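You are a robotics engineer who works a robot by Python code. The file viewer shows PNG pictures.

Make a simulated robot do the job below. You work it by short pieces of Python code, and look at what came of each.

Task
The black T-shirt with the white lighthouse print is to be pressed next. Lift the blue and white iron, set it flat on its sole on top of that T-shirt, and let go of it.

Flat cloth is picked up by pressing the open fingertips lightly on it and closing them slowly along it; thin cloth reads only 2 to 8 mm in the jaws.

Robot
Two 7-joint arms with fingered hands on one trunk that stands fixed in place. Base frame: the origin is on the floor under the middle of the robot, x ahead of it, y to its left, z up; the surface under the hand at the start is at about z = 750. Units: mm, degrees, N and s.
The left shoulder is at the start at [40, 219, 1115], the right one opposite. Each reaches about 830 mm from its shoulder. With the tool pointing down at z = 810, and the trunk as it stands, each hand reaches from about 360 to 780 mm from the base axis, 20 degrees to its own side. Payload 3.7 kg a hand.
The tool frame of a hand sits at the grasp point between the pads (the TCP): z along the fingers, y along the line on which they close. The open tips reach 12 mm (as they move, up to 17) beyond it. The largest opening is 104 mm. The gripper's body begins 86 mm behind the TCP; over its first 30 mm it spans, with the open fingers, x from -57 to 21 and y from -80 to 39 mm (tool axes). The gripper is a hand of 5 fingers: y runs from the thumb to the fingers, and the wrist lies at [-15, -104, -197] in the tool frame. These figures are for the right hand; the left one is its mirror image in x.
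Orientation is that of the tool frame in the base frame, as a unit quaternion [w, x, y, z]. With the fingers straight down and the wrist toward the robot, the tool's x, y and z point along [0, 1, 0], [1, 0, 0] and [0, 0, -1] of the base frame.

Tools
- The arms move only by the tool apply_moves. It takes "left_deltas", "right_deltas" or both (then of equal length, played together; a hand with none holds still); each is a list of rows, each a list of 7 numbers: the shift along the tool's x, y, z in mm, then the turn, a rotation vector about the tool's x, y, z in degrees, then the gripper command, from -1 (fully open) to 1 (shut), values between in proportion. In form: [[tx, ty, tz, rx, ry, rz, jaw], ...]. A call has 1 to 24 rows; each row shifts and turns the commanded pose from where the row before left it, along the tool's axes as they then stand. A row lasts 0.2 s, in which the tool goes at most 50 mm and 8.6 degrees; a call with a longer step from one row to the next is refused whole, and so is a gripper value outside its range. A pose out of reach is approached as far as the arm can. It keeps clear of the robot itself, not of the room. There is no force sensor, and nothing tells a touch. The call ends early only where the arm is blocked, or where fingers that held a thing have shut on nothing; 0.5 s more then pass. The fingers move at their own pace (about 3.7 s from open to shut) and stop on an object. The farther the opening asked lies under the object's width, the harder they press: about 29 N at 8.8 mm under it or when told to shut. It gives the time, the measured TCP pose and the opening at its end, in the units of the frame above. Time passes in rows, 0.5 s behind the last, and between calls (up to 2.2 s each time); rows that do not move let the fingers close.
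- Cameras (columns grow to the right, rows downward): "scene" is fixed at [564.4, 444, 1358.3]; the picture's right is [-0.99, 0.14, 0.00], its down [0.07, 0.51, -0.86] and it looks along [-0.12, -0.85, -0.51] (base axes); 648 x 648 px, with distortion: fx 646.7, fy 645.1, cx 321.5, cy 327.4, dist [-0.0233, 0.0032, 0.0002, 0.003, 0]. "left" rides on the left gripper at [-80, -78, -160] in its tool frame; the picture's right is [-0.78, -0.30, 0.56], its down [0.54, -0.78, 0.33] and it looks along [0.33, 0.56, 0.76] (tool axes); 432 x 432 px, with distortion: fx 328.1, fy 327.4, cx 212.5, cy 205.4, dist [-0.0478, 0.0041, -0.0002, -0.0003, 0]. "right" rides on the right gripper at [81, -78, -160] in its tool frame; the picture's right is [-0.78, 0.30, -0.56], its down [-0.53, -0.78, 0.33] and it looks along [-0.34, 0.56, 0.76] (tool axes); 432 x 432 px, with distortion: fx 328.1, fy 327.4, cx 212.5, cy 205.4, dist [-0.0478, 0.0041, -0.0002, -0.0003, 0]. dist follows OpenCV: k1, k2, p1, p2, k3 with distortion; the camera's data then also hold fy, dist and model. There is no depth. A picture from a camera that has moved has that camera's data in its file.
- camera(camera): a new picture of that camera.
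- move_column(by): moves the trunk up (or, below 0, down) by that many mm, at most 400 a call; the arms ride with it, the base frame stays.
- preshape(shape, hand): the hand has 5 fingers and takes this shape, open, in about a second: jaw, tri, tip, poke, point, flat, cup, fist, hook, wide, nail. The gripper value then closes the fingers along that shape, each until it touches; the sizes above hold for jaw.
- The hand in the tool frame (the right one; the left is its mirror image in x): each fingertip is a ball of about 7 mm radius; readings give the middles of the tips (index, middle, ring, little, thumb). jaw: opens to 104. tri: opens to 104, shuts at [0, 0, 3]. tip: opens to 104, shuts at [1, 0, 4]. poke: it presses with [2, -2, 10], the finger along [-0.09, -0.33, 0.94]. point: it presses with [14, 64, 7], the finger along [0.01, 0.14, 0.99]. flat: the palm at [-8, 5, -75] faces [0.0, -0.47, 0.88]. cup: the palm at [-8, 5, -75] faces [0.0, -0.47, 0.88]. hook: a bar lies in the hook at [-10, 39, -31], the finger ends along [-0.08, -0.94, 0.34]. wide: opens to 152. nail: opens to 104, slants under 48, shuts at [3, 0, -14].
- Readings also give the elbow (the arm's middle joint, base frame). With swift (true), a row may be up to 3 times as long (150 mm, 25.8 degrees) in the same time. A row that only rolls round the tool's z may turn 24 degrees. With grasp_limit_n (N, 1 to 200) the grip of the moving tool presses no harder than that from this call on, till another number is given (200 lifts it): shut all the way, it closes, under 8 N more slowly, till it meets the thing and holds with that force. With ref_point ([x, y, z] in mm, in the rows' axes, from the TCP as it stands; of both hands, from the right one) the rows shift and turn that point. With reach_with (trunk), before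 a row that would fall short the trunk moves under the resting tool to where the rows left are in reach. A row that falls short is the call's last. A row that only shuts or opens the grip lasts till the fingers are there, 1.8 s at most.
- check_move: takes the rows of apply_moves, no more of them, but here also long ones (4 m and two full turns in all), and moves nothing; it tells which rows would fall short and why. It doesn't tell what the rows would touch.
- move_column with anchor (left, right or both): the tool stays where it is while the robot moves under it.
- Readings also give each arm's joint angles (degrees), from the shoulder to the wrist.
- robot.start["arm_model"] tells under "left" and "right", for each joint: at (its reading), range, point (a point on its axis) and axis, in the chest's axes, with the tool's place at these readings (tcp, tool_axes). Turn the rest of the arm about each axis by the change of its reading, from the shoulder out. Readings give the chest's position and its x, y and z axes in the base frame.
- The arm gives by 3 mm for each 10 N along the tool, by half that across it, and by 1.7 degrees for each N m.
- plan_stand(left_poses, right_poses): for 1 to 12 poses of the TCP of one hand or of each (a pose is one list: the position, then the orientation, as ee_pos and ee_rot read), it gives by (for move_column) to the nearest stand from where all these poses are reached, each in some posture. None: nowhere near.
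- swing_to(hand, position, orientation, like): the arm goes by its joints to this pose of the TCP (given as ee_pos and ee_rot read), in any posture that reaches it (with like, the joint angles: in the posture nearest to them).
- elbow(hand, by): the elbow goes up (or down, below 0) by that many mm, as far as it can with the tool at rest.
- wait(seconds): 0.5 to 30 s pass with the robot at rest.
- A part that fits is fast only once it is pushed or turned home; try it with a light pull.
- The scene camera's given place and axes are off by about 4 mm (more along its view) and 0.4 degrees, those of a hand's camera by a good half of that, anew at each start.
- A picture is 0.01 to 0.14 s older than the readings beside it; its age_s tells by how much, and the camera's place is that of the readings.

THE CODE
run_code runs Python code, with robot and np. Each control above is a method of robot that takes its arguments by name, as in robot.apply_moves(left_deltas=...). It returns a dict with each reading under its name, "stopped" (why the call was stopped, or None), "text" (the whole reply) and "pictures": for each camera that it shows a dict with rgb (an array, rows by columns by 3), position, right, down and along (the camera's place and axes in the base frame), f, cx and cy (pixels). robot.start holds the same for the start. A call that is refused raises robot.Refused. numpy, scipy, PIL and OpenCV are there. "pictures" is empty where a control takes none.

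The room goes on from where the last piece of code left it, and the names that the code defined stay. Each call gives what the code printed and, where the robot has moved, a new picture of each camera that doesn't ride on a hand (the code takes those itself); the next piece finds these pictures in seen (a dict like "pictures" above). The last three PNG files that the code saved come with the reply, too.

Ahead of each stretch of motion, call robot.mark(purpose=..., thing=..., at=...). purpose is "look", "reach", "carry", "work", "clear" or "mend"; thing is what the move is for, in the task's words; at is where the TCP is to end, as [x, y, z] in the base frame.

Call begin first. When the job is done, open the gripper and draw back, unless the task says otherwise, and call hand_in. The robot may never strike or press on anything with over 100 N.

Request:
begin()

```text
The code runs in /workdir/runs/start0.
time_s: 0.0
left_ee_pos: [424.2, -40.7, 1063.3]
left_ee_rot: [0.001, 0.706, 0.708, -0.001]
left_opening: 103.6
left_shape: jaw
left_fingertips: [[-5.7, 58.6, 3.3], [11.5, 59.7, 4.0], [27.6, 60.3, -0.1], [43.7, 57.0, -18.8], [0.3, -59.0, 2.0]]
left_joint angles: [121.0, 12.7, -93.4, 106.4, -96.9, 87.1, -85.8]
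left_elbow: [309.8, 269.9, 1275.1]
right_ee_pos: [325.6, -445.7, 1011.8]
right_ee_rot: [0.0, 0.707, 0.707, 0.0]
right_opening: 103.5
right_shape: jaw
right_fingertips: [[5.8, 57.5, 3.0], [-11.0, 58.7, 3.0], [-27.9, 58.8, -0.1], [-42.7, 55.9, -19.3], [-0.1, -58.5, 1.5]]
right_joint angles: [60.5, 116.9, -50.3, 125.8, 98.0, -56.9, 16.6]
right_elbow: [-68.6, -508.1, 1187.8]
trunk travel left (down, up): [-352.0, 120.0]
chest position: [0.9, -1.6, 1114.3]
chest axes: [[1.0, -0.0002, -0.0005], [0.0002, 1.0, 0.0021], [0.0005, -0.0021, 1.0]]
at 0 s; pictures: scene
```

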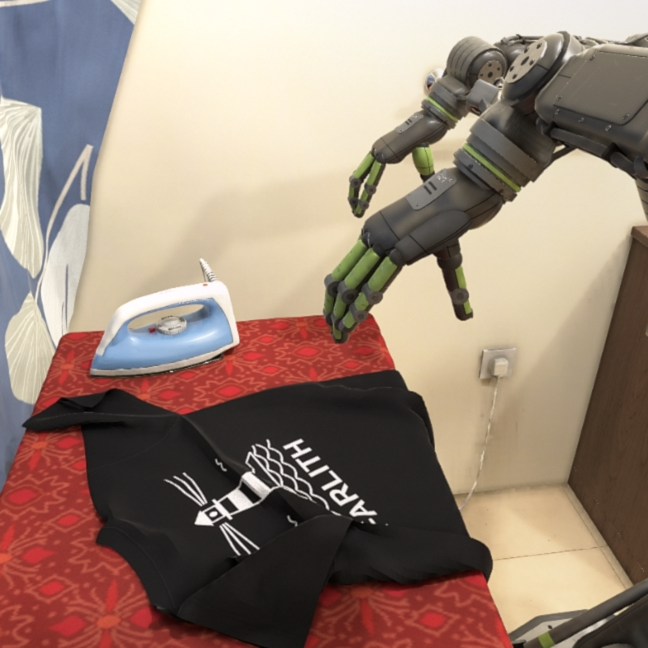

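```python
from PIL import Image
import cv2
print(robot.start.keys())
print(robot.start['arm_model'])
P={}
for c in ['scene','left','right']:
    r=robot.camera(camera=c)
    p=r['pictures'][c]; P[c]=p
    print(c,{k:v for k,v in p.items() if k!='rgb'})
    im=Image.fromarray(p['rgb']); im=im.resize((1296,1296),Image.LANCZOS); im.save(c+'0.png')
```

```text
dict_keys(['stopped', 'text', 'time_s', 'left_ee_pos', 'left_ee_rot', 'left_opening', 'left_shape', 'left_fingertips', 'left_joint angles', 'left_elbow', 'right_ee_pos', 'right_ee_rot', 'right_opening', 'right_shape', 'right_fingertips', 'right_joint angles', 'right_elbow', 'trunk travel left (down, up)', 'chest position', 'chest axes', 'pictures', 'arm_model'])
{'left': {'at': [121.05, 12.68, -93.42, 106.36, -96.93, 87.06, -85.83], 'range': [[-66.0, 170.0], [-23.0, 147.0], [-147.0, 147.0], [2.0, 144.0], [-164.0, 164.0], [-115.0, 115.0], [-172.0, 172.0]], 'point': [[39.5, 152.9, 0.3], [39.5, 221.4, 0.2], [119.0, 242.4, 48.0], [308.9, 271.9, 161.0], [323.8, 177.3, 163.5], [318.6, -21.1, 147.5], [351.8, -21.2, 103.6]], 'axis': [[0.0, -1.0, 0.0021], [-0.5162, 0.0018, 0.8565], [-0.8356, -0.2205, -0.5031], [0.504, 0.0564, -0.8618], [0.0257, 0.9964, 0.0803], [0.7961, -0.069, 0.6012], [-0.6025, 0.0028, 0.7982]], 'slides': [False, False, False, False, False, False, False], 'tcp': [423.3, -36.8, -49.6], 'tool_axes': [[-0.0012, 1.0, -0.0044], [1.0, 0.0012, 0.0008], [0.0008, -0.0044, -1.0]]}, 'right': {'at': [60.45, 116.9, -50.27, 125.78, 97.99, -56.87, 16.62], 'range': [[-66.0, 170.0], [-23.0, 147.0], [-147.0, 147.0], [2.0, 144.0], [-164.0, 164.0], [-115.0, 115.0], [-172.0, 172.0]], 'point': [[39.5, -148.3, 0.9], [39.5, -216.8, 1.1], [2.0, -301.7, 22.4], [-67.1, -506.5, 76.7], [28.0, -502.6, 87.3], [221.1, -455.0, 96.4], [254.2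, -455.2, 52.5]], 'axis': [[0.0, -1.0, 0.0021], [-0.4928, -0.0018, -0.8702], [-0.3936, -0.8914, 0.2248], [-0.117, 0.2911, 0.9495], [0.9699, 0.2393, 0.0461], [0.228, -0.9578, 0.1753], [0.6022, -0.0028, -0.7983]], 'slides': [False, False, False, False, False, False, False], 'tcp': [325.7, -440.7, -100.8], 'tool_axes': [[0.0004, 1.0, -0.0032], [1.0, -0.0004, 0.0005], [0.0005, -0.0032, -1.0]]}}
scene {'position': array([ 564.4,  444. , 1358.3]), 'right': array([-0.9905,  0.1378,  0.    ]), 'down': array([ 0.0708,  0.5088, -0.8579]), 'along': array([-0.1182, -0.8498, -0.5137]), 'f': 646.7, 'cx': 321.5, 'cy': 327.4, 'fy': 645.1, 'dist': array([-0.0233,  0.0032,  0.0002,  0.003 ,  0.    ]), 'model': 'radial', 'age_s': 0.062}
left {'position': array([ 345.6, -122.8, 1225.4]), 'right': array([-0.2937, -0.7778, -0.5557]), 'down': array([-0.7782,  0.5322, -0.3334]), 'along': array([ 0.555 ,  0.3346, -0.7616]), 'f': 328.1, 'cx': 212.5, 'cy': 205.4, 'fy': 327.4, 'dist': array([-0.0478,  0.0041, -0.0002, -0.0003,  0.    ]), 'model': 'radial', 'age_s': 0.047}
right {'position': array([ 248. , -365. , 1169.8]), 'right': array([ 0.2945, -0.7772,  0.556 ]), 'down': array([-0.7779, -0.5329, -0.333 ]), 'along': array([ 0.5552, -0.3344, -0.7616]), 'f': 328.1, 'cx': 212.5, 'cy': 205.4, 'fy': 327.4, 'dist': array([-0.0478,  0.0041, -0.0002, -0.0003,  0.    ]), 'model': 'radial', 'age_s': 0.018}
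at 0 s; pictures: scene0.png, left0.png, right0.png
```

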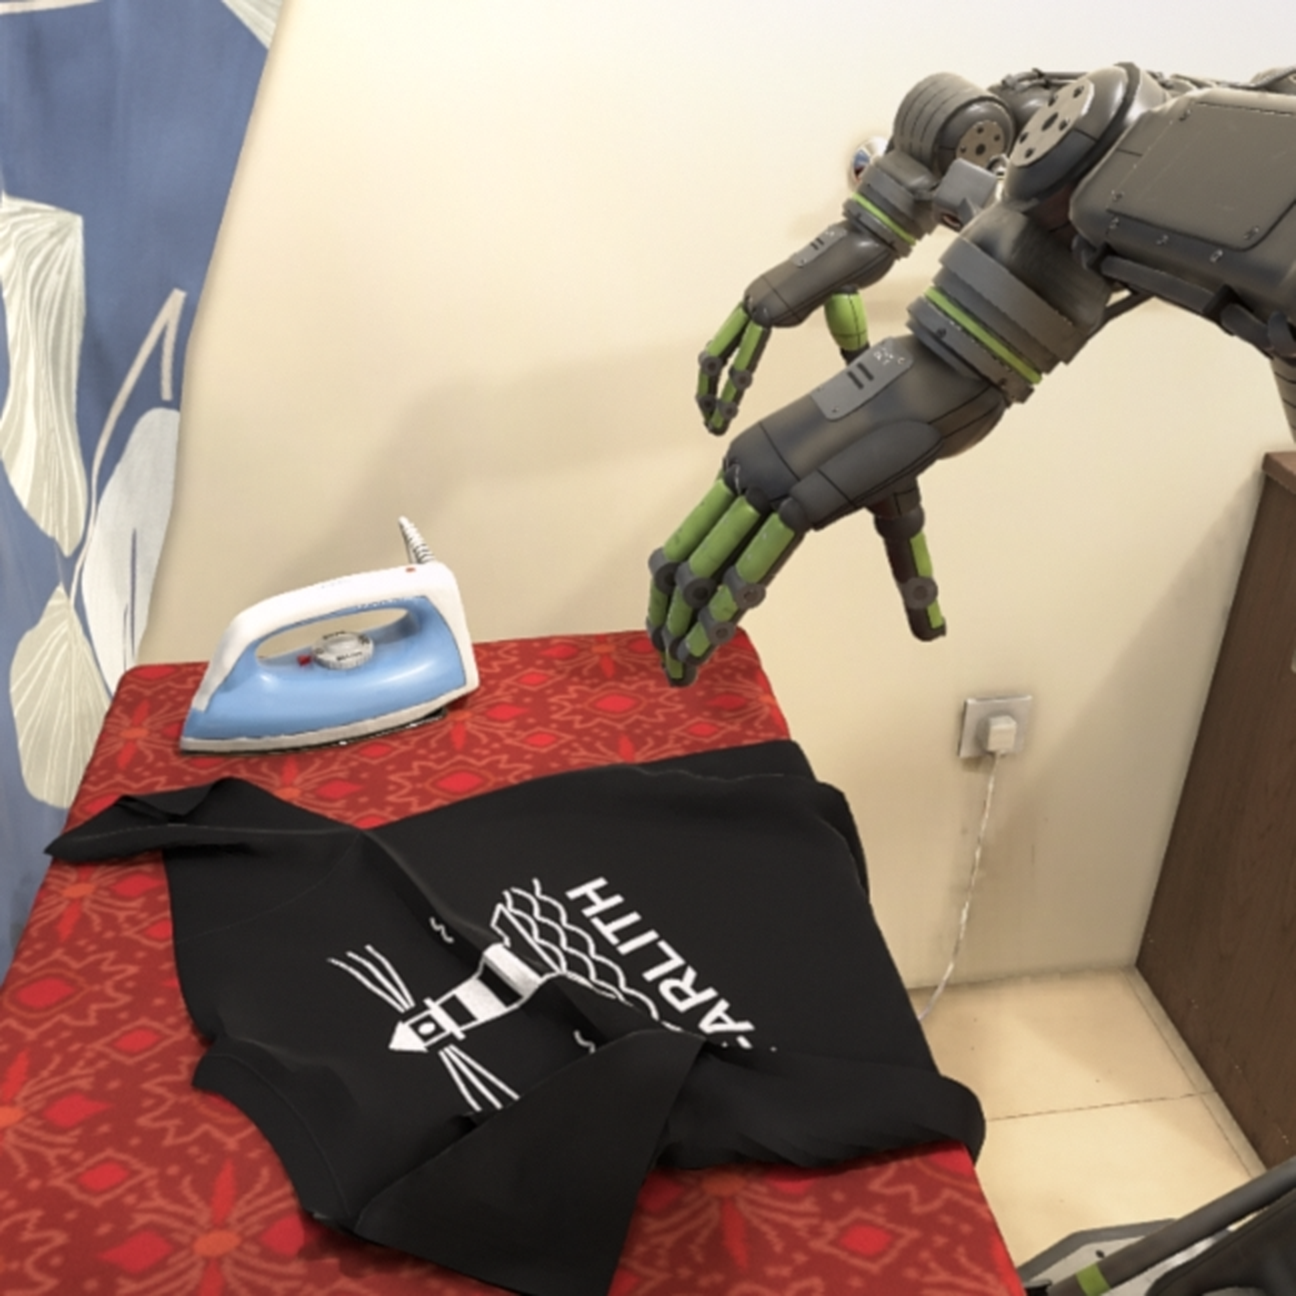

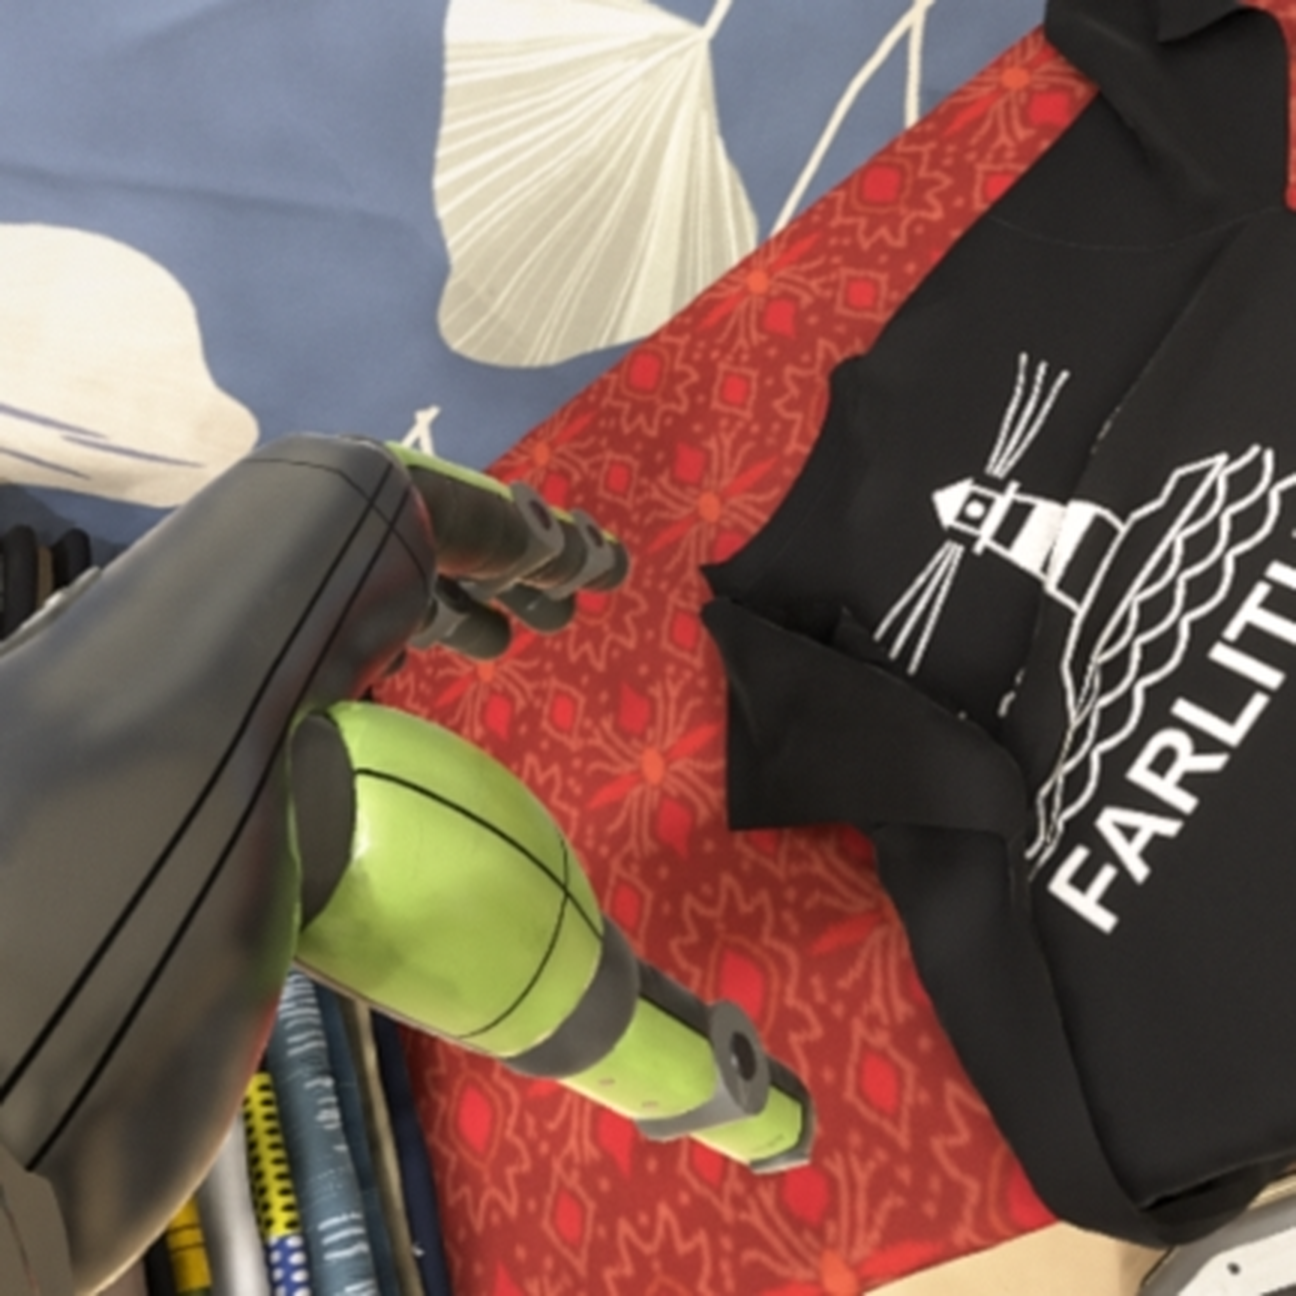

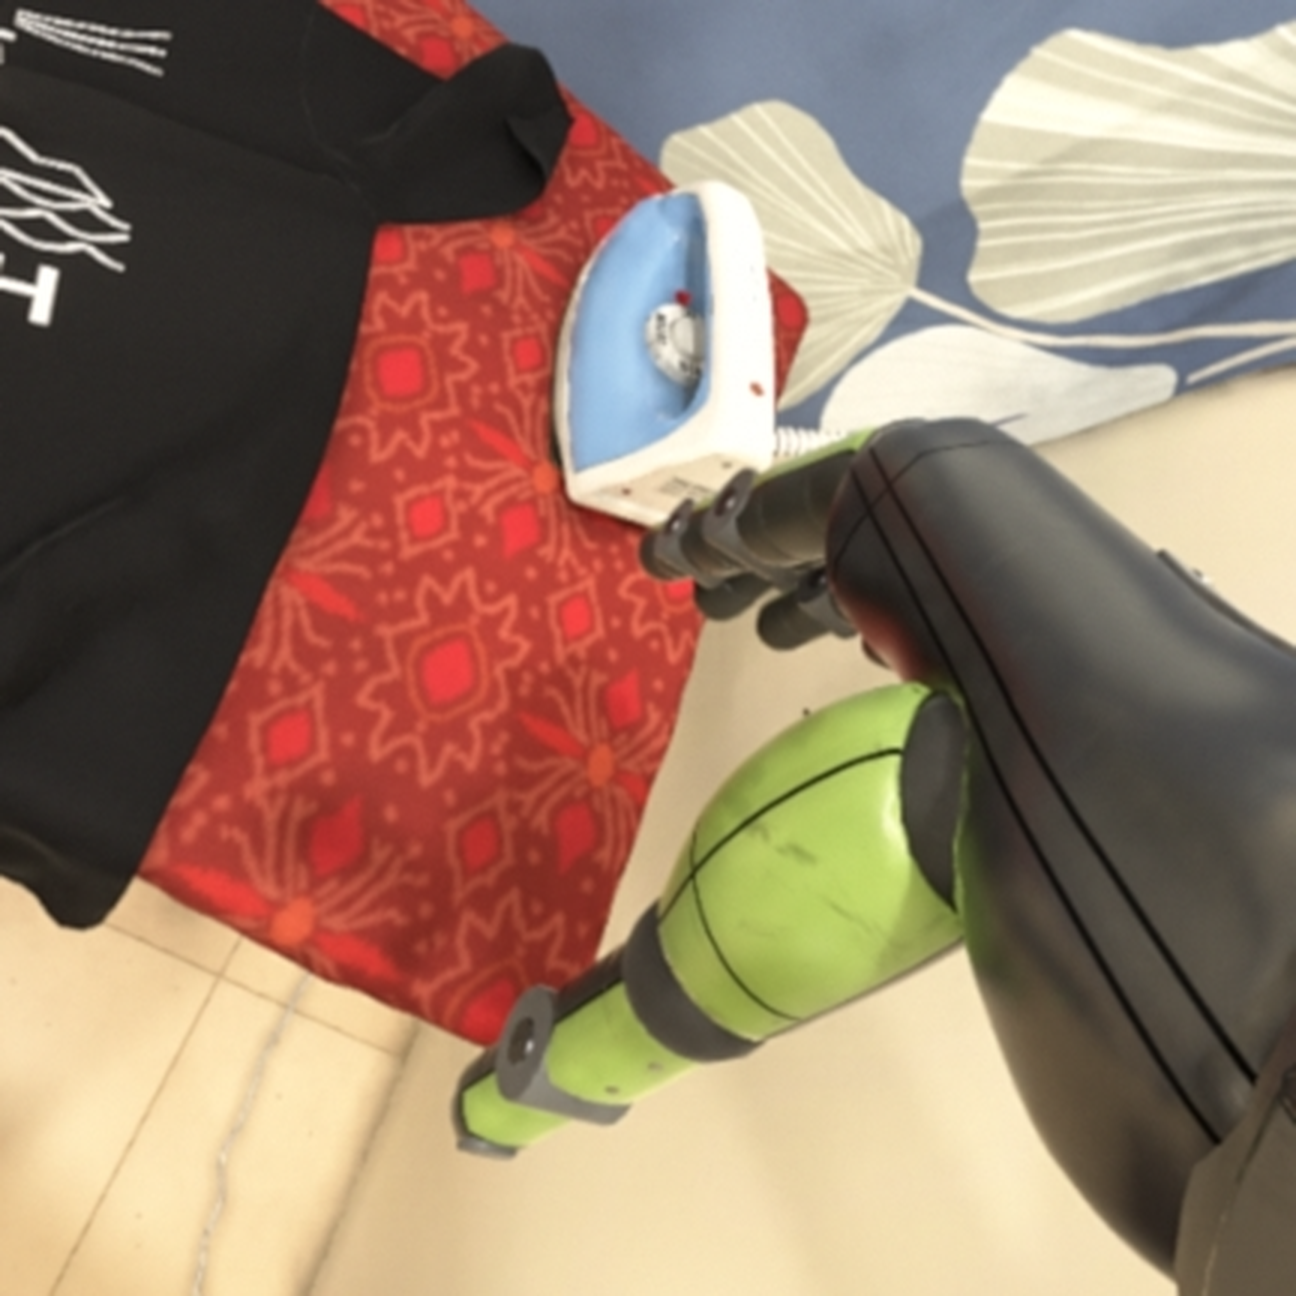

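```python
from PIL import ImageDraw
def crop(p,box,s,name,grid=10,pts=None):
    im=Image.fromarray(p['rgb']).crop(box); im=im.resize((im.width*s,im.height*s),Image.BICUBIC)
    d=ImageDraw.Draw(im)
    for x in range((box[0]//grid+1)*grid,box[2],grid):
        X=(x-box[0]+.5)*s; d.line([X,0,X,8],fill=(0,0,0)); d.text((X+1,8),str(x),fill=(0,120,0))
    for y in range((box[1]//grid+1)*grid,box[3],grid):
        Y=(y-box[1]+.5)*s; d.line([0,Y,8,Y],fill=(0,0,0)); d.text((9,Y-4),str(y),fill=(0,120,0))
    if pts is not None:
        for (u,v) in pts:
            X=(u-box[0]+.5)*s;Y=(v-box[1]+.5)*s
            d.ellipse([X-3,Y-3,X+3,Y+3],outline=(0,255,0))
    im.save(name)
def ray(p,u,v):
    K=np.array([[p['f'],0,p['cx']],[0,p['fy'],p['cy']],[0,0,1.]])
    x,y=cv2.undistortPoints(np.array([[[u,v]]],float),K,np.array(p['dist']))[0,0]
    d=x*p['right']+y*p['down']+p['along']; return p['position'],d/np.linalg.norm(d)
def proj(p,X):
    X=np.atleast_2d(np.array(X,float))-p['position']
    Xc=np.stack([X@p['right'],X@p['down'],X@p['along']],1)
    K=np.array([[p['f'],0,p['cx']],[0,p['fy'],p['cy']],[0,0,1.]])
    return cv2.projectPoints(Xc,np.zeros(3),np.zeros(3),K,np.array(p['dist']))[0][:,0]
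def onz(p,u,v,z=750):
    o,d=ray(p,u,v); return o+d*(z-o[2])/d[2]
def tri(*obs):
    A=np.zeros((3,3));b=np.zeros(3);R=[]
    for p,u,v in obs:
        o,d=ray(p,u,v);M=np.eye(3)-np.outer(d,d);A+=M;b+=M@o;R.append((o,M))
    X=np.linalg.solve(A,b); return X.round(1),[round(float(np.linalg.norm(M@(X-o))),1) for o,M in R]
crop(P['scene'],(75,245,255,395),7,'a.png')
crop(P['right'],(165,45,305,195),8,'b.png')
```

```text
at 0 s; pictures: a.png, b.png
```

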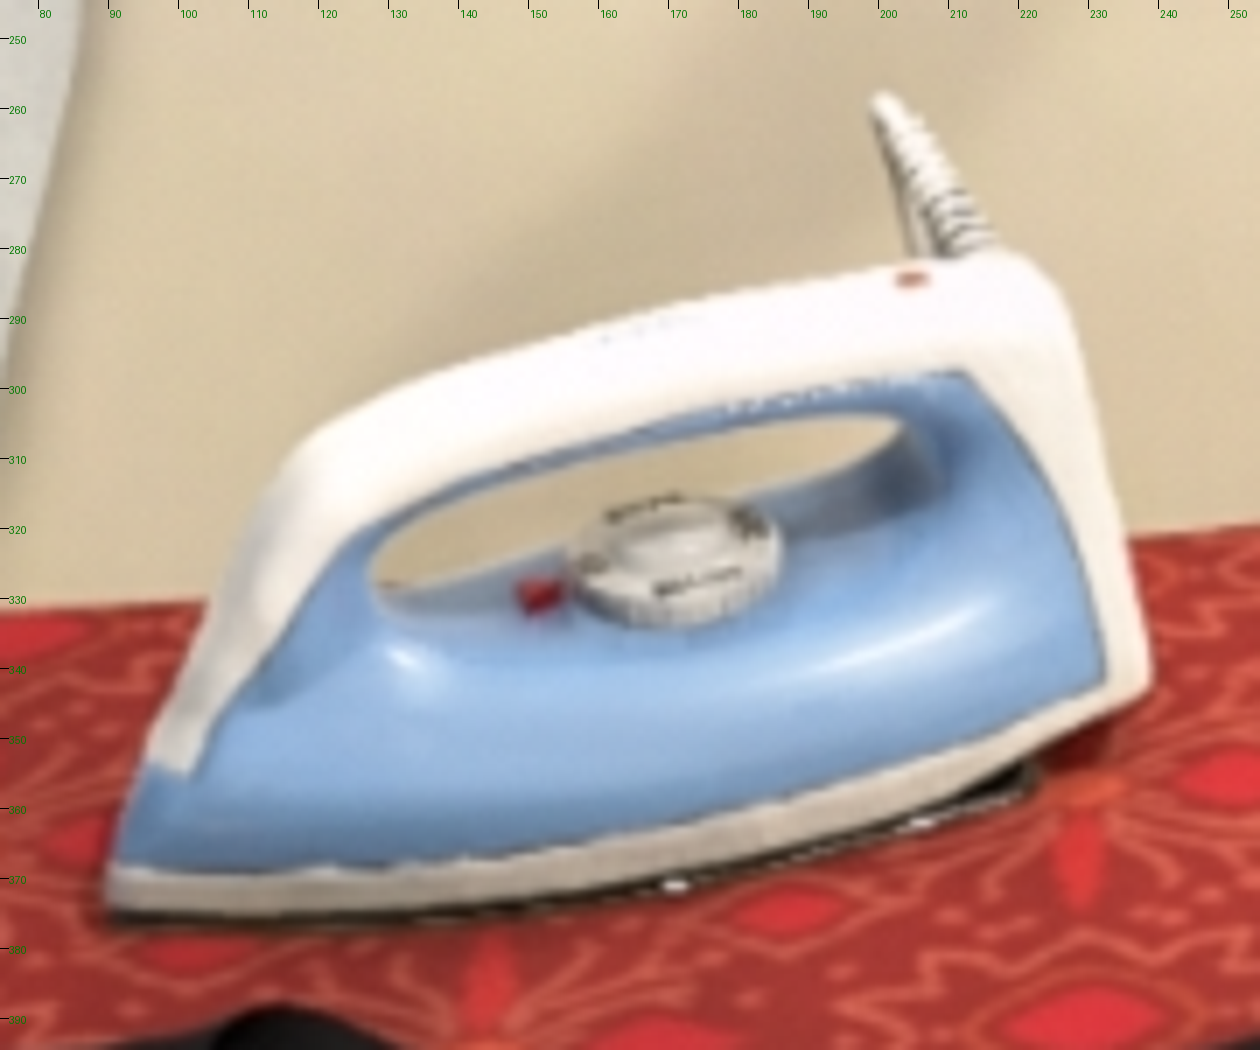

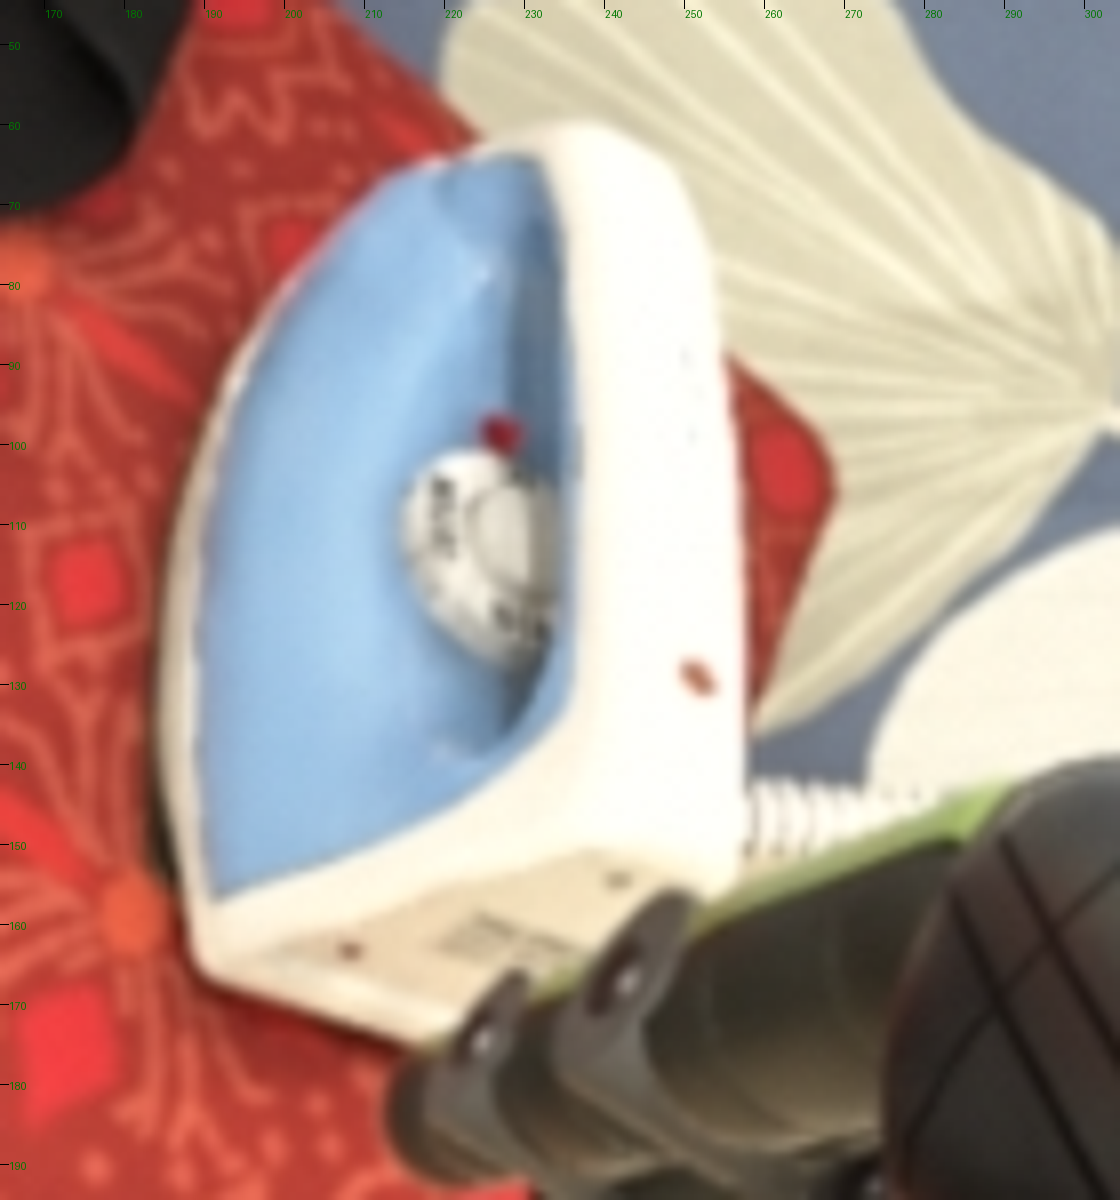

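```python
S,Rr,L=P['scene'],P['right'],P['left']
for n,a,b in [('lamp',(204.7,284.3),(251.6,129.1)),('red ptr',(151.3,329.5),(227.1,98.6)),('blue corner',(232.3,342),(191.3,157)),('flower',(229.5,357),(181,158.8)),('heel corner',(239,343),(190,166)),('dial',(171,322),(228.5,112.5)),('dots',(161,292.8),(250.2,89))]:
    print(n,tri((S,*a),(Rr,*b)))
print('tip',onz(S,89.5,376.5), 'sole rear',onz(S,222.5,358))
for u,v in [(110,377.3),(130,377),(150,375),(171,372),(190,367),(206,363)]: print(onz(S,u,v).round())
def ortho(p,z,x0=150,x1=950,y0=-750,y1=250,s=1.2):
    # picture: up=+x, right=-y
    H=int((x1-x0)*s);W=int((y1-y0)*s)
    rr,cc=np.mgrid[:H,:W]
    X=np.stack([x1-rr/s,y1-cc/s,np.full((H,W),z)],-1).reshape(-1,3)
    uv=proj(p,X).reshape(H,W,2).astype(np.float32)
    im=Image.fromarray(cv2.remap(p['rgb'],uv[...,0],uv[...,1],cv2.INTER_CUBIC))
    d=ImageDraw.Draw(im)
    for x in range(int(np.ceil(x0/100)*100),x1,100):
        for y in range(int(np.ceil(y0/100)*100),y1,100):
            c=(y1-y)*s;r=(x1-x)*s
            d.line([c-4,r,c+4,r],fill=(0,255,0));d.line([c,r-4,c,r+4],fill=(0,255,0));d.text((c+3,r+3),f'{x},{y}',fill=(0,255,0))
    return im
def gam(p,g=.55):
    q=dict(p);q['rgb']=(255*(p['rgb']/255.)**g).astype(np.uint8);return q
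ortho(gam(S),750).save('a.png');ortho(gam(L),750).save('b.png');ortho(gam(Rr),750).save('c.png')
```

```text
lamp (array([ 622.2, -512.3,  874.8]), [3.5, 3.5])
red ptr (array([ 712.6, -475.4,  818.8]), [2.7, 2.7])
blue corner (array([ 584.5, -471.5,  786.7]), [2.5, 2.5])
flower (array([ 590.6, -464.3,  761.8]), [3.0, 3.0])
heel corner (array([ 573.6, -477.8,  779.9]), [2.5, 2.5])
dial (array([ 681. , -486.5,  823.5]), [3.1, 3.1])
dots (array([ 690.3, -484.8,  878.7]), [3.2, 3.2])
tip [ 821.48236162 -459.69216591  750.        ] sole rear [ 605.10119566 -485.00886942  750.        ]
[ 788. -453.  750.]
[ 755. -449.  750.]
[ 723. -451.  750.]
[ 690. -455.  750.]
[ 659. -465.  750.]
[ 633. -473.  750.]
at 0 s; pictures: a.png, b.png, c.png
```

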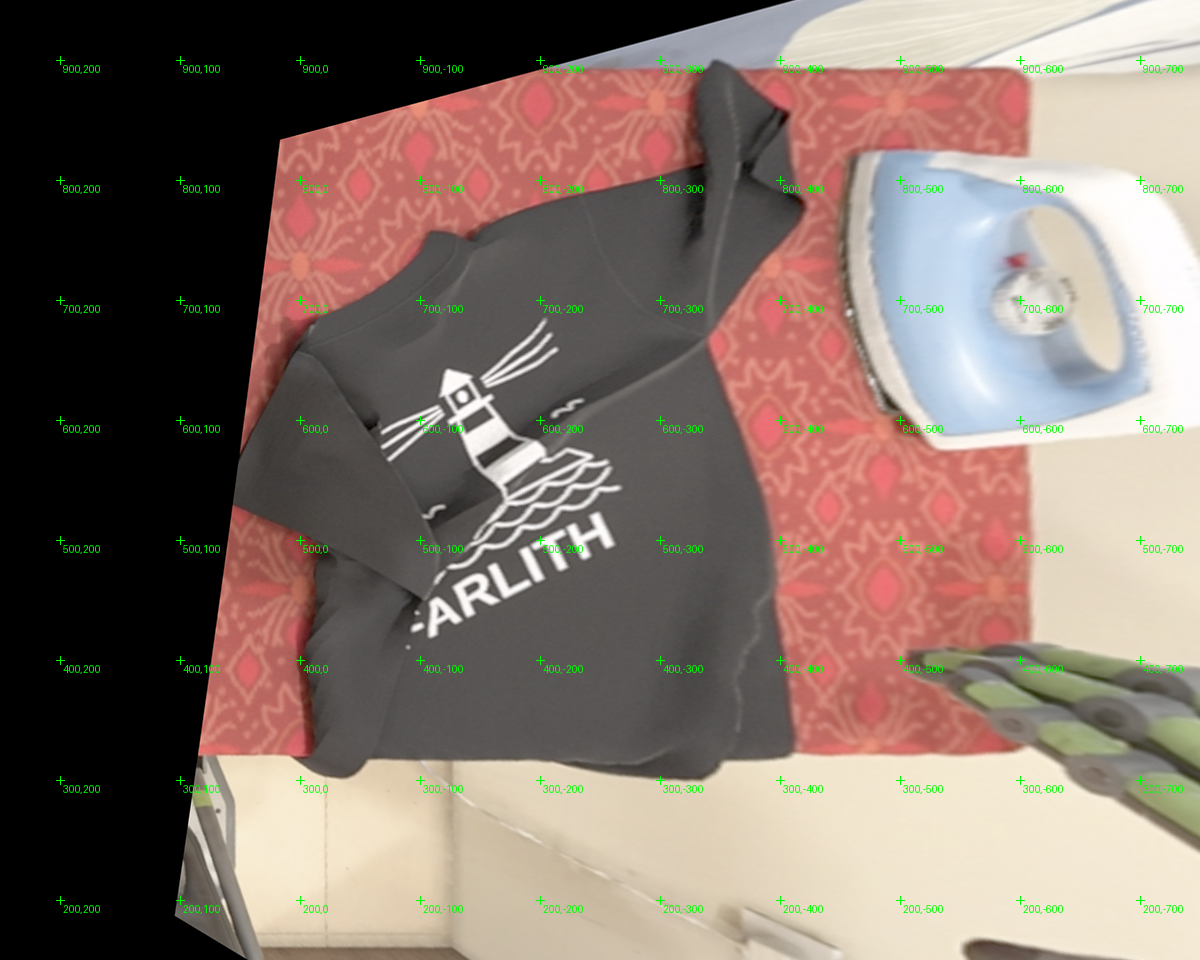

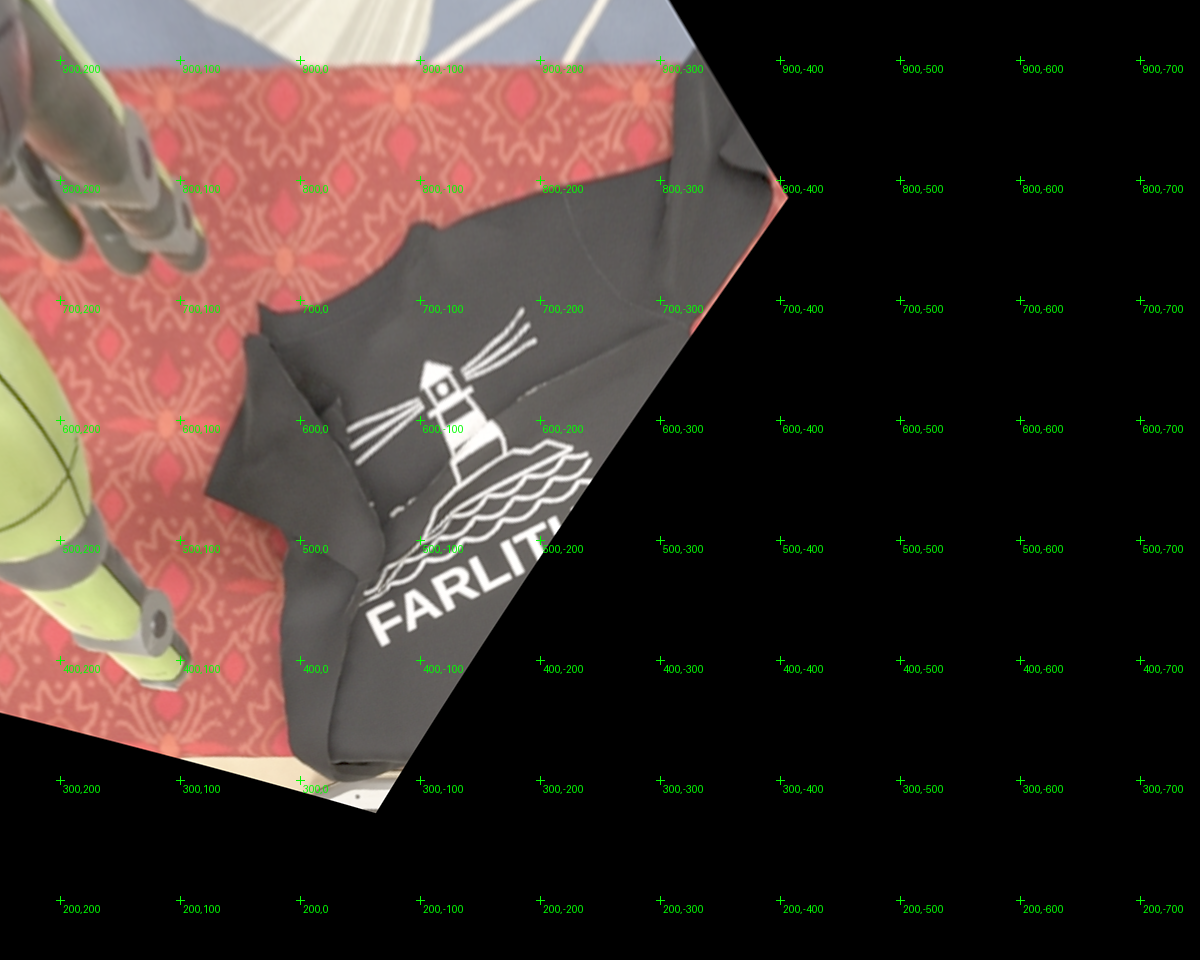

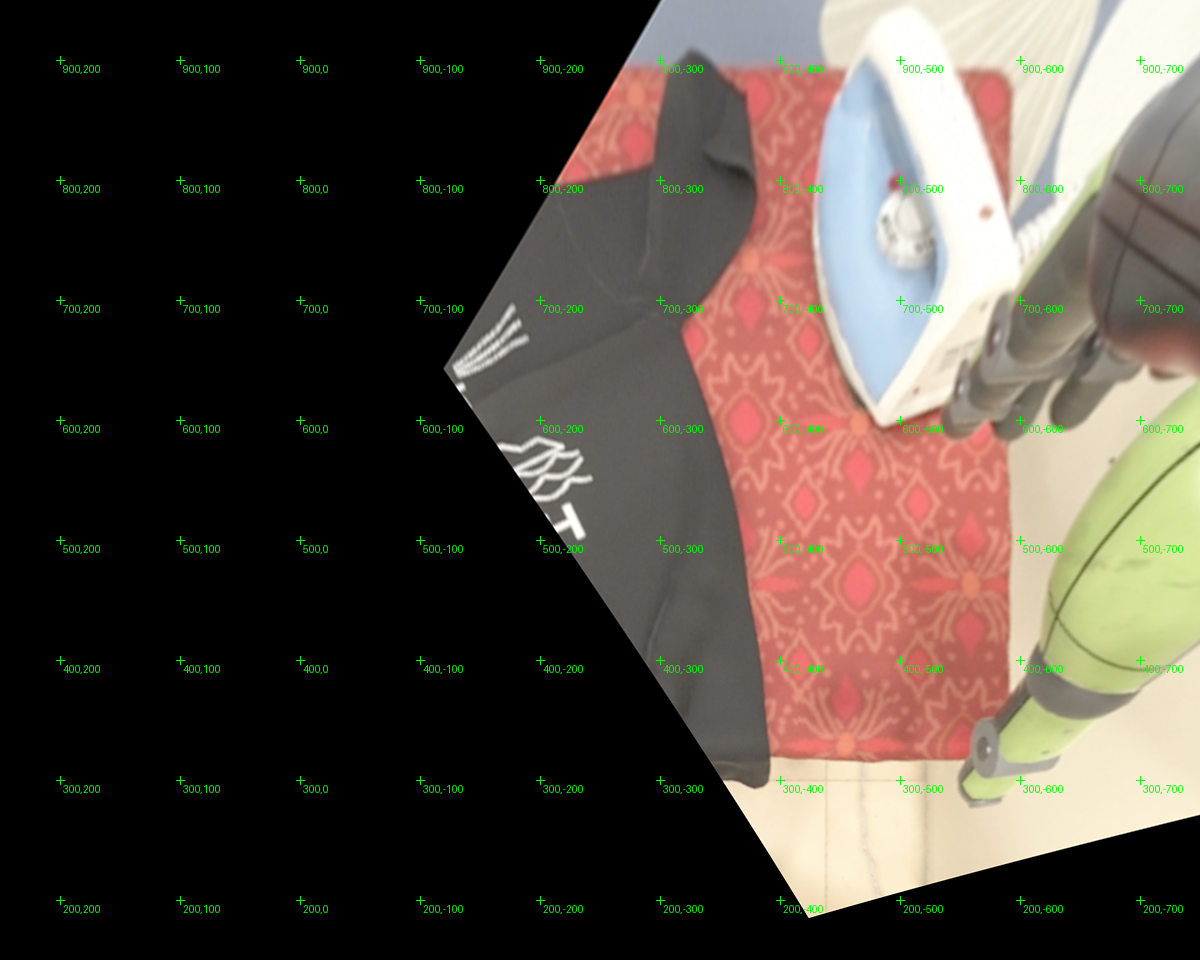

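```python
from scipy.optimize import least_squares
from scipy.spatial.transform import Rotation as Rot
def orth(p,z,x0=150,x1=950,y0=-750,y1=250):
    H=x1-x0;W=y1-y0
    rr,cc=np.mgrid[:H,:W]
    X=np.stack([x1-rr,y1-cc,np.full((H,W),z)],-1).reshape(-1,3)
    uv=proj(p,X).reshape(H,W,2).astype(np.float32)
    return cv2.remap(p['rgb'],uv[...,0],uv[...,1],cv2.INTER_CUBIC)
def redm(im):
    f=im.astype(float);return (f[...,0]>90)&(f[...,0]>1.5*f[...,1])&(f[...,0]>1.5*f[...,2])
def match(pa,pb,z=757,h=22,w=20,step=25):
    A=orth(pa,z);B=orth(pb,z);ma=redm(A);mb=redm(B);out=[]
    Af=cv2.GaussianBlur(A.astype(np.float32),(0,0),1.2);Bf=cv2.GaussianBlur(B.astype(np.float32),(0,0),1.2)
    for r in range(h+w,800-h-w,step):
        for c in range(h+w,1000-h-w,step):
            if not ma[r-h:r+h+1,c-h:c+h+1].all(): continue
            res=cv2.matchTemplate(Bf[r-h-w:r+h+w+1,c-h-w:c+h+w+1],Af[r-h:r+h+1,c-h:c+h+1],cv2.TM_CCOEFF_NORMED)
            i,j=np.unravel_index(res.argmax(),res.shape)
            if res[i,j]<.75 or min(i,j)==0 or max(i,j)==2*w: continue
            r2,c2=r+i-w,c+j-w
            if not mb[r2-h:r2+h+1,c2-h:c2+h+1].all(): continue
            di=.5*(res[i-1,j]-res[i+1,j])/(res[i-1,j]-2*res[i,j]+res[i+1,j]);dj=.5*(res[i,j-1]-res[i,j+1])/(res[i,j-1]-2*res[i,j]+res[i,j+1])
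            Xa=[950-r,250-c,z];Xb=[950-r2-di,250-c2-dj,z]
            out.append((proj(pa,Xa)[0],proj(pb,Xb)[0],Xa,np.round(np.array(Xb)-Xa,1)))
    return out
M={(a,b):match(P[a],P[b],step=15,h=18) for a,b in [('scene','left'),('scene','right'),('left','right')]}
for k,v in M.items():
    print(k,len(v))
    for m in v[::max(1,len(v)//10)]: print('  ',m[2],m[3])
def adj(p,x):
    q=dict(p);R=Rot.from_rotvec(np.radians(x[3:6]))
    q['position']=p['position']+x[:3]
    for k in ['right','down','along']: q[k]=R.apply(p[k])
    return q
sig={'scene':[4,5,4,.4,.4,.4],'left':[2.5]*3+[.25]*3,'right':[2.5]*3+[.25]*3}
names=['scene','left','right']
def res(x):
    Q={n:adj(P[n],x[6*i:6*i+6]) for i,n in enumerate(names)};r=[]
    for (a,b),v in M.items():
        for m in v:
            r+=list((proj(Q[b],onz(Q[a],*m[0],x[18]))[0]-m[1])/.6)
    for i,n in enumerate(names): r+=list(x[6*i:6*i+6]/np.array(sig[n]))
    r.append((x[18]-750)/10)
    return np.array(r)
s=least_squares(res,np.r_[np.zeros(18),755],loss='soft_l1',diff_step=None,x_scale=1.0,jac='3-point')
print(s.x.round(2),np.std(s.fun))
```

```text
('scene', 'left') 118
   [867, -208, 757] [1.3 7.1 0. ]
   [852, -223, 757] [2.2 6.9 0. ]
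   [837, -178, 757] [1.8 6.8 0. ]
   [822, -88, 757] [1.  6.7 0. ]
   [822, -253, 757] [2.4 7.1 0. ]
   [807, -133, 757] [1.4 6.9 0. ]
   [792, -73, 757] [0.7 6.5 0. ]
   [777, -73, 757] [0.8 6.5 0. ]
   [747, -13, 757] [0.4 6.3 0. ]
   [462, 47, 757] [-0.5  4.7  0. ]
   [387, 32, 757] [-0.5  4.7  0. ]
('scene', 'right') 175
   [852, -418, 757] [-2.5  9.   0. ]
   [657, -373, 757] [-1.5  8.9  0. ]
   [612, -433, 757] [-1.9  9.9  0. ]
   [567, -478, 757] [-2.2 10.9  0. ]
   [537, -463, 757] [-1.6 10.6  0. ]
   [522, -538, 757] [-1.8 12.4  0. ]
   [492, -463, 757] [-1.2 11.1  0. ]
   [477, -553, 757] [-1.4 13.   0. ]
   [447, -478, 757] [-0.8 11.5  0. ]
   [417, -433, 757] [-0.3 10.9  0. ]
   [357, -448, 757] [ 0. 11.  0.]
('left', 'right') 0
[-1.1500e+00  2.6600e+00 -9.0000e-02  2.5000e-01 -5.0000e-02 -2.0000e-02
  3.2000e-01 -6.8000e-01 -1.7900e+00  2.6000e-01  1.4000e-01 -2.4000e-01
  1.1000e-01  6.0000e-02  1.3300e+00 -2.2000e-01  1.4000e-01  1.3000e-01
  7.5589e+02] 0.1892509418794187
at 0 s; pictures: none, as the robot has not moved
```

```python
np.set_printoptions(suppress=True,precision=2,linewidth=150)
XC=s.x.copy()
Q={n:adj(P[n],XC[6*i:6*i+6]) for i,n in enumerate(names)}
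S,Rr,L=Q['scene'],Q['right'],Q['left']
for n,a,b in [('lamp',(204.7,284.3),(251.6,129.1)),('red ptr',(151.3,329.5),(227.1,98.6)),('blue corner',(232.3,342),(191.3,157)),('flower',(229.5,357),(181,158.8)),('heel corner',(239,343),(190,166)),('dial',(171,322),(228.5,112.5)),('dots',(161,292.8),(250.2,89)),('blue top corner',(212.5,297.7),(236,133))]:
    print(n,tri((S,*a),(Rr,*b)))
print('tip',onz(S,89.5,376.5,756), 'sole rear',onz(S,222.5,358,756))
for u,v in [(110,377.3),(130,377),(150,375),(171,372),(190,367),(206,363)]: print(onz(S,u,v,756).round())
ortho(Rr,865,500,850,-650,-350,3).save('a.png')
```

```text
lamp (array([ 622.9, -512.4,  871.3]), [0.3, 0.3])
red ptr (array([ 713.7, -475.4,  814.9]), [0.2, 0.2])
blue corner (array([ 585.5, -472.2,  781.7]), [0.4, 0.4])
flower (array([ 591.7, -465. ,  756.5]), [0.2, 0.2])
heel corner (array([ 574.6, -478.6,  774.8]), [0.4, 0.4])
dial (array([ 682.1, -486.6,  819.5]), [0.2, 0.2])
dots (array([ 691. , -484.5,  875.4]), [0.2, 0.2])
blue top corner (array([ 612.2, -497.7,  854.4]), [0.8, 0.8])
tip [ 816.45 -440.16  756.  ] sole rear [ 603.49 -464.54  756.  ]
[ 783. -433.  756.]
[ 751. -430.  756.]
[ 720. -431.  756.]
[ 687. -435.  756.]
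[ 657. -445.  756.]
[ 631. -453.  756.]
at 0 s; pictures: a.png
```

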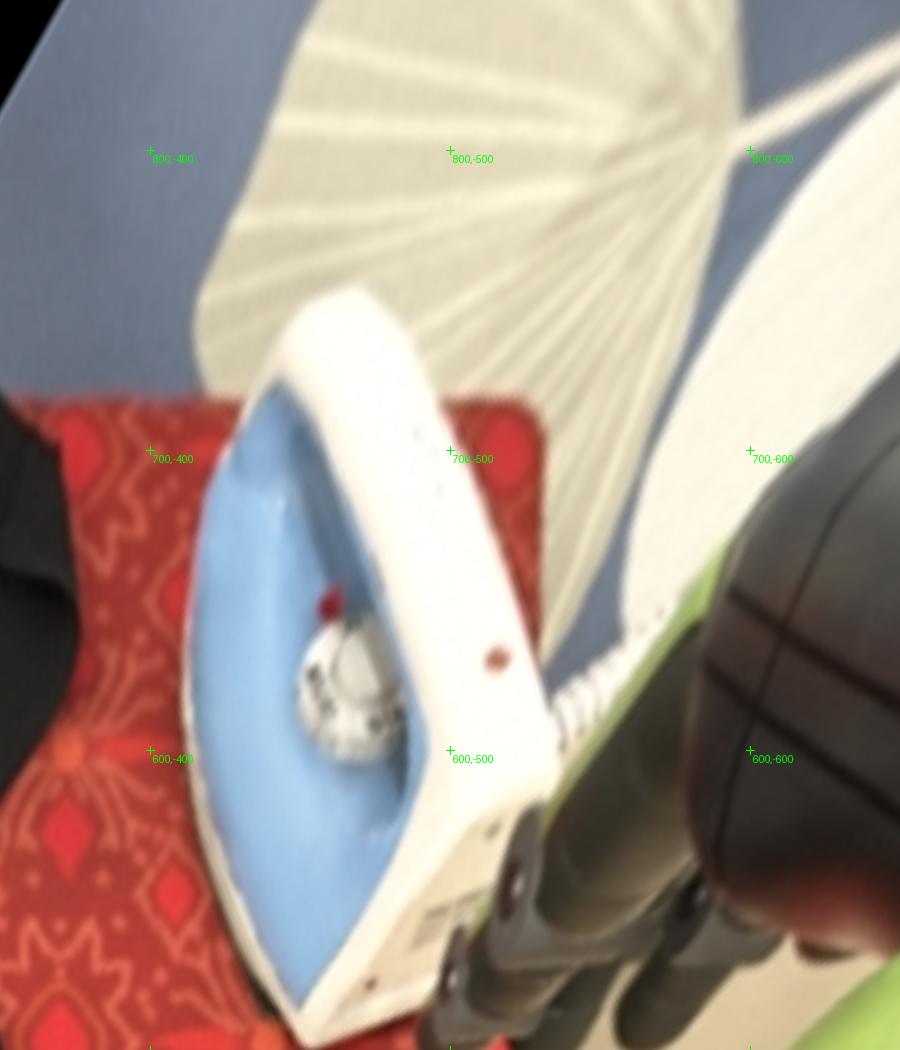

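```python
th=np.radians(21.0)
ax=np.array([np.cos(th),np.sin(th),0]);lat=np.array([-np.sin(th),np.cos(th),0]);O=np.array([682,-488.3,0])
def I(a,l,z): return O+a*ax+l*lat+np.array([0,0,z])
def toI(X): X=np.array(X)-O;return np.array([X@ax,X@lat,X[2]])
for X in [[622.9,-512.4,871.3],[713.7,-475.4,814.9],[585.5,-472.2,781.7],[574.6,-478.6,774.8],[682.1,-486.6,819.5],[691,-484.5,875.4],[612.2,-497.7,854.4],[816,-440,756],[603.5,-464.5,756],[687,-435,756],[657,-445,756],[751,-430,756]]: print(toI(X))
def side(p,l,s=4):
    a0,a1,z0,z1=-140,160,740,920
    H=(z1-z0)*s;W=(a1-a0)*s
    rr,cc=np.mgrid[:H,:W]
    X=O+(a1-cc/s)[...,None]*ax+l*lat+(z1-rr/s)[...,None]*np.array([0,0,1.])
    uv=proj(p,X.reshape(-1,3)).reshape(H,W,2).astype(np.float32)
    im=Image.fromarray(cv2.remap(p['rgb'],uv[...,0],uv[...,1],cv2.INTER_CUBIC));d=ImageDraw.Draw(im)
    for a in range(a0,a1,20):
        for z in range(z0,z1,20):
            c=(a1-a)*s;r=(z1-z)*s
            d.line([c-3,r,c+3,r],fill=(0,155,0));d.line([c,r-3,c,r+3],fill=(0,155,0))
            if z==900:d.text((c+3,r+3),f'{a}',fill=(0,0,0))
            if a==140:d.text((c+3,r-12),f'{z}',fill=(0,0,0))
    return im
side(S,0).save('a.png');side(Rr,0).save('b.png')
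print(toI(S['position']),toI(Rr['position']))
```

```text
[-63.81  -1.32 871.3 ]
[ 34.22   0.68 814.9 ]
[-84.32  49.61 781.7 ]
[-96.79  47.54 774.8 ]
[  0.7    1.55 819.5 ]
[  9.76   0.32 875.4 ]
[-68.53  16.24 854.4 ]
[142.41  -2.93 756.  ]
[-64.76  50.35 756.  ]
[ 23.77  47.97 756.  ]
[ -7.82  49.38 756.  ]
[ 85.31  29.7  756.  ]
[ 224.2   915.42 1358.21] [-360.86  270.66 1171.13]
at 0 s; pictures: a.png, b.png
```

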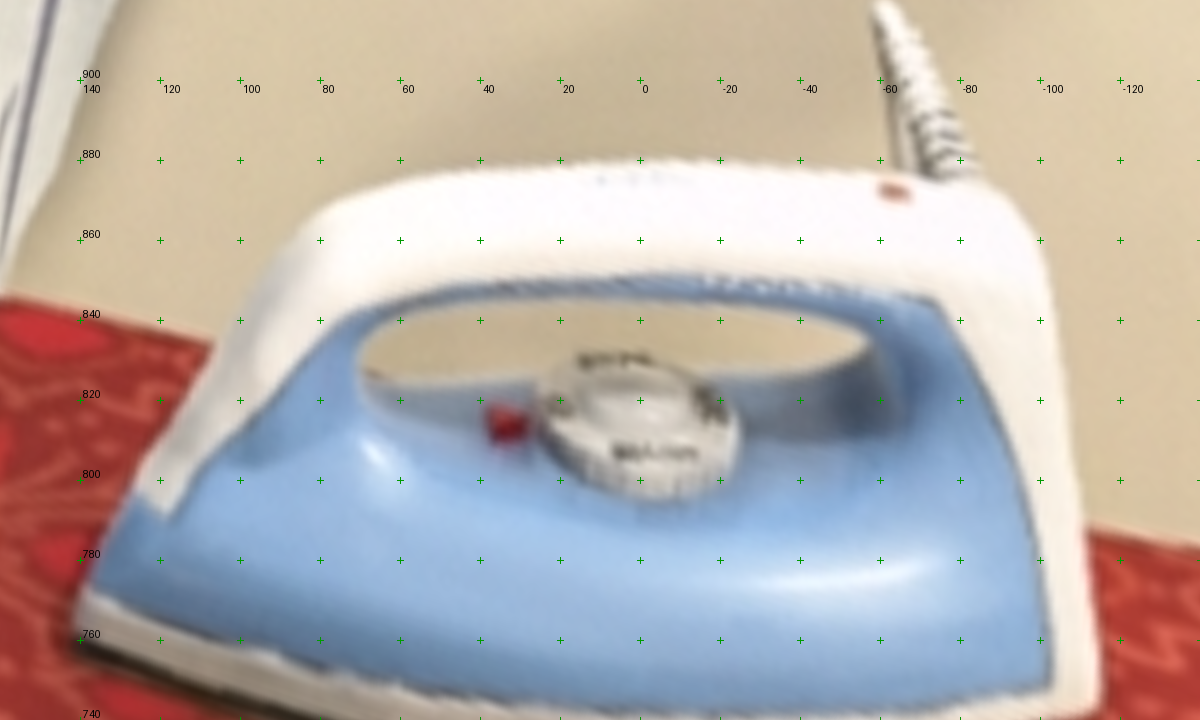

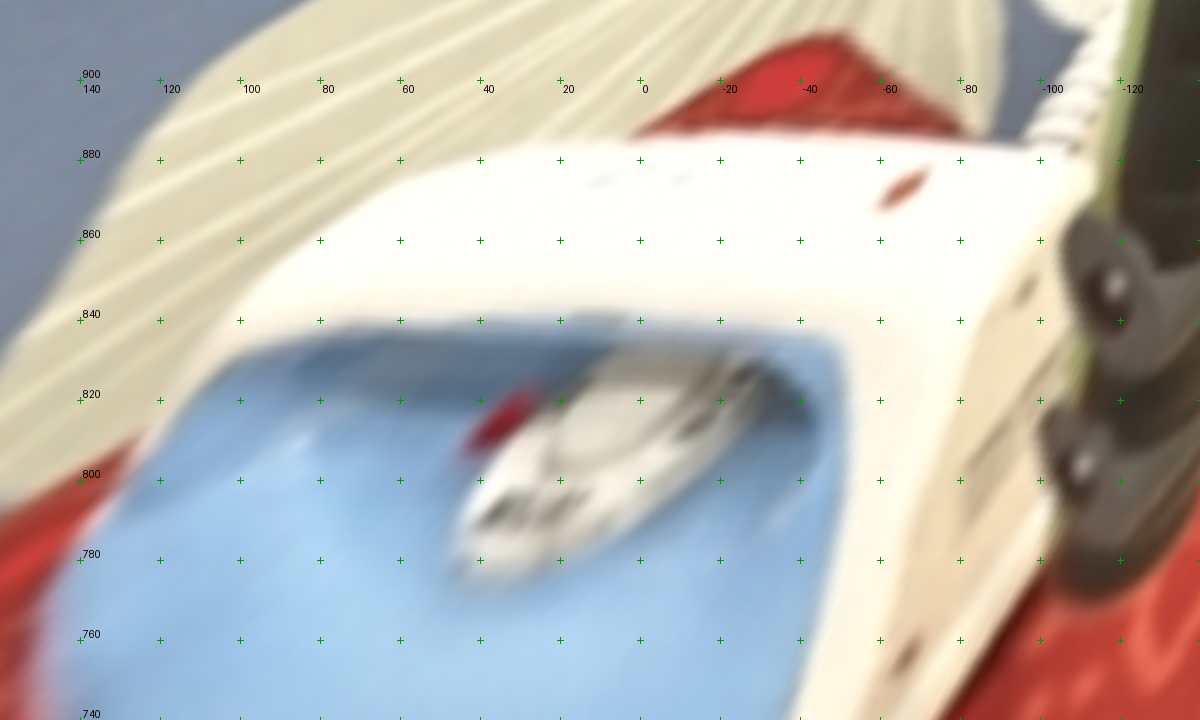

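```python
def avg(c,n=6):
    ps=[robot.camera(camera=c)['pictures'][c] for _ in range(n)]
    p=dict(ps[-1]);p['rgb']=np.mean([q['rgb'].astype(float) for q in ps],0);return p
def enh(p,lo=15,hi=65):
    q=dict(p);q['rgb']=(255*np.clip((p['rgb'].astype(float)-lo)/(hi-lo),0,1)).astype(np.uint8);return q
ims=[ortho(enh(p),759,280,820,-430,50,1.6) for p in (S,L,Rr)]
for im,n in zip(ims,'abc'): im.save(n+'.png')
def pose(yaw,phi,roll=0):
    t=np.radians(yaw);a=np.array([np.cos(t),np.sin(t),0]);l=np.array([-np.sin(t),np.cos(t),0])
    R0=np.stack([a,-l,[0,0,-1]],1)
    return Rot.from_matrix(R0)*Rot.from_euler('x',roll,degrees=True)*Rot.from_euler('y',phi,degrees=True)
def quat(R): q=R.as_quat();return [q[3],q[0],q[1],q[2]]
def unq(q): return Rot.from_quat([q[1],q[2],q[3],q[0]])
print(pose(21,20).as_matrix())
for phi in [0,10,15,20,25,30]:
    R=pose(21,phi);g=I(12,0,853)
    ps=[list(g)+quat(R),list(g+[0,0,70])+quat(R),[470,-240,858]+quat(pose(10,phi))]
    try: print(phi,robot.plan_stand(right_poses=ps)['text'], np.linalg.norm(g+R.apply([-15,-104,-197])-[40,-219,1115]))
    except Exception as e: print(phi,e)
```

```text
[[ 0.88  0.36  0.32]
 [ 0.34 -0.93  0.12]
 [ 0.34 -0.   -0.94]]
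0 by: None 629.7383735945762
10 by: None 603.7495440987681
15 by: None 591.7319895457499
20 by: 0.0 580.5484235637967
25 by: 0.0 570.3353952394974
30 by: 0.0 561.2256011975742
at 0 s; pictures: scene, a.png, b.png, c.png
```

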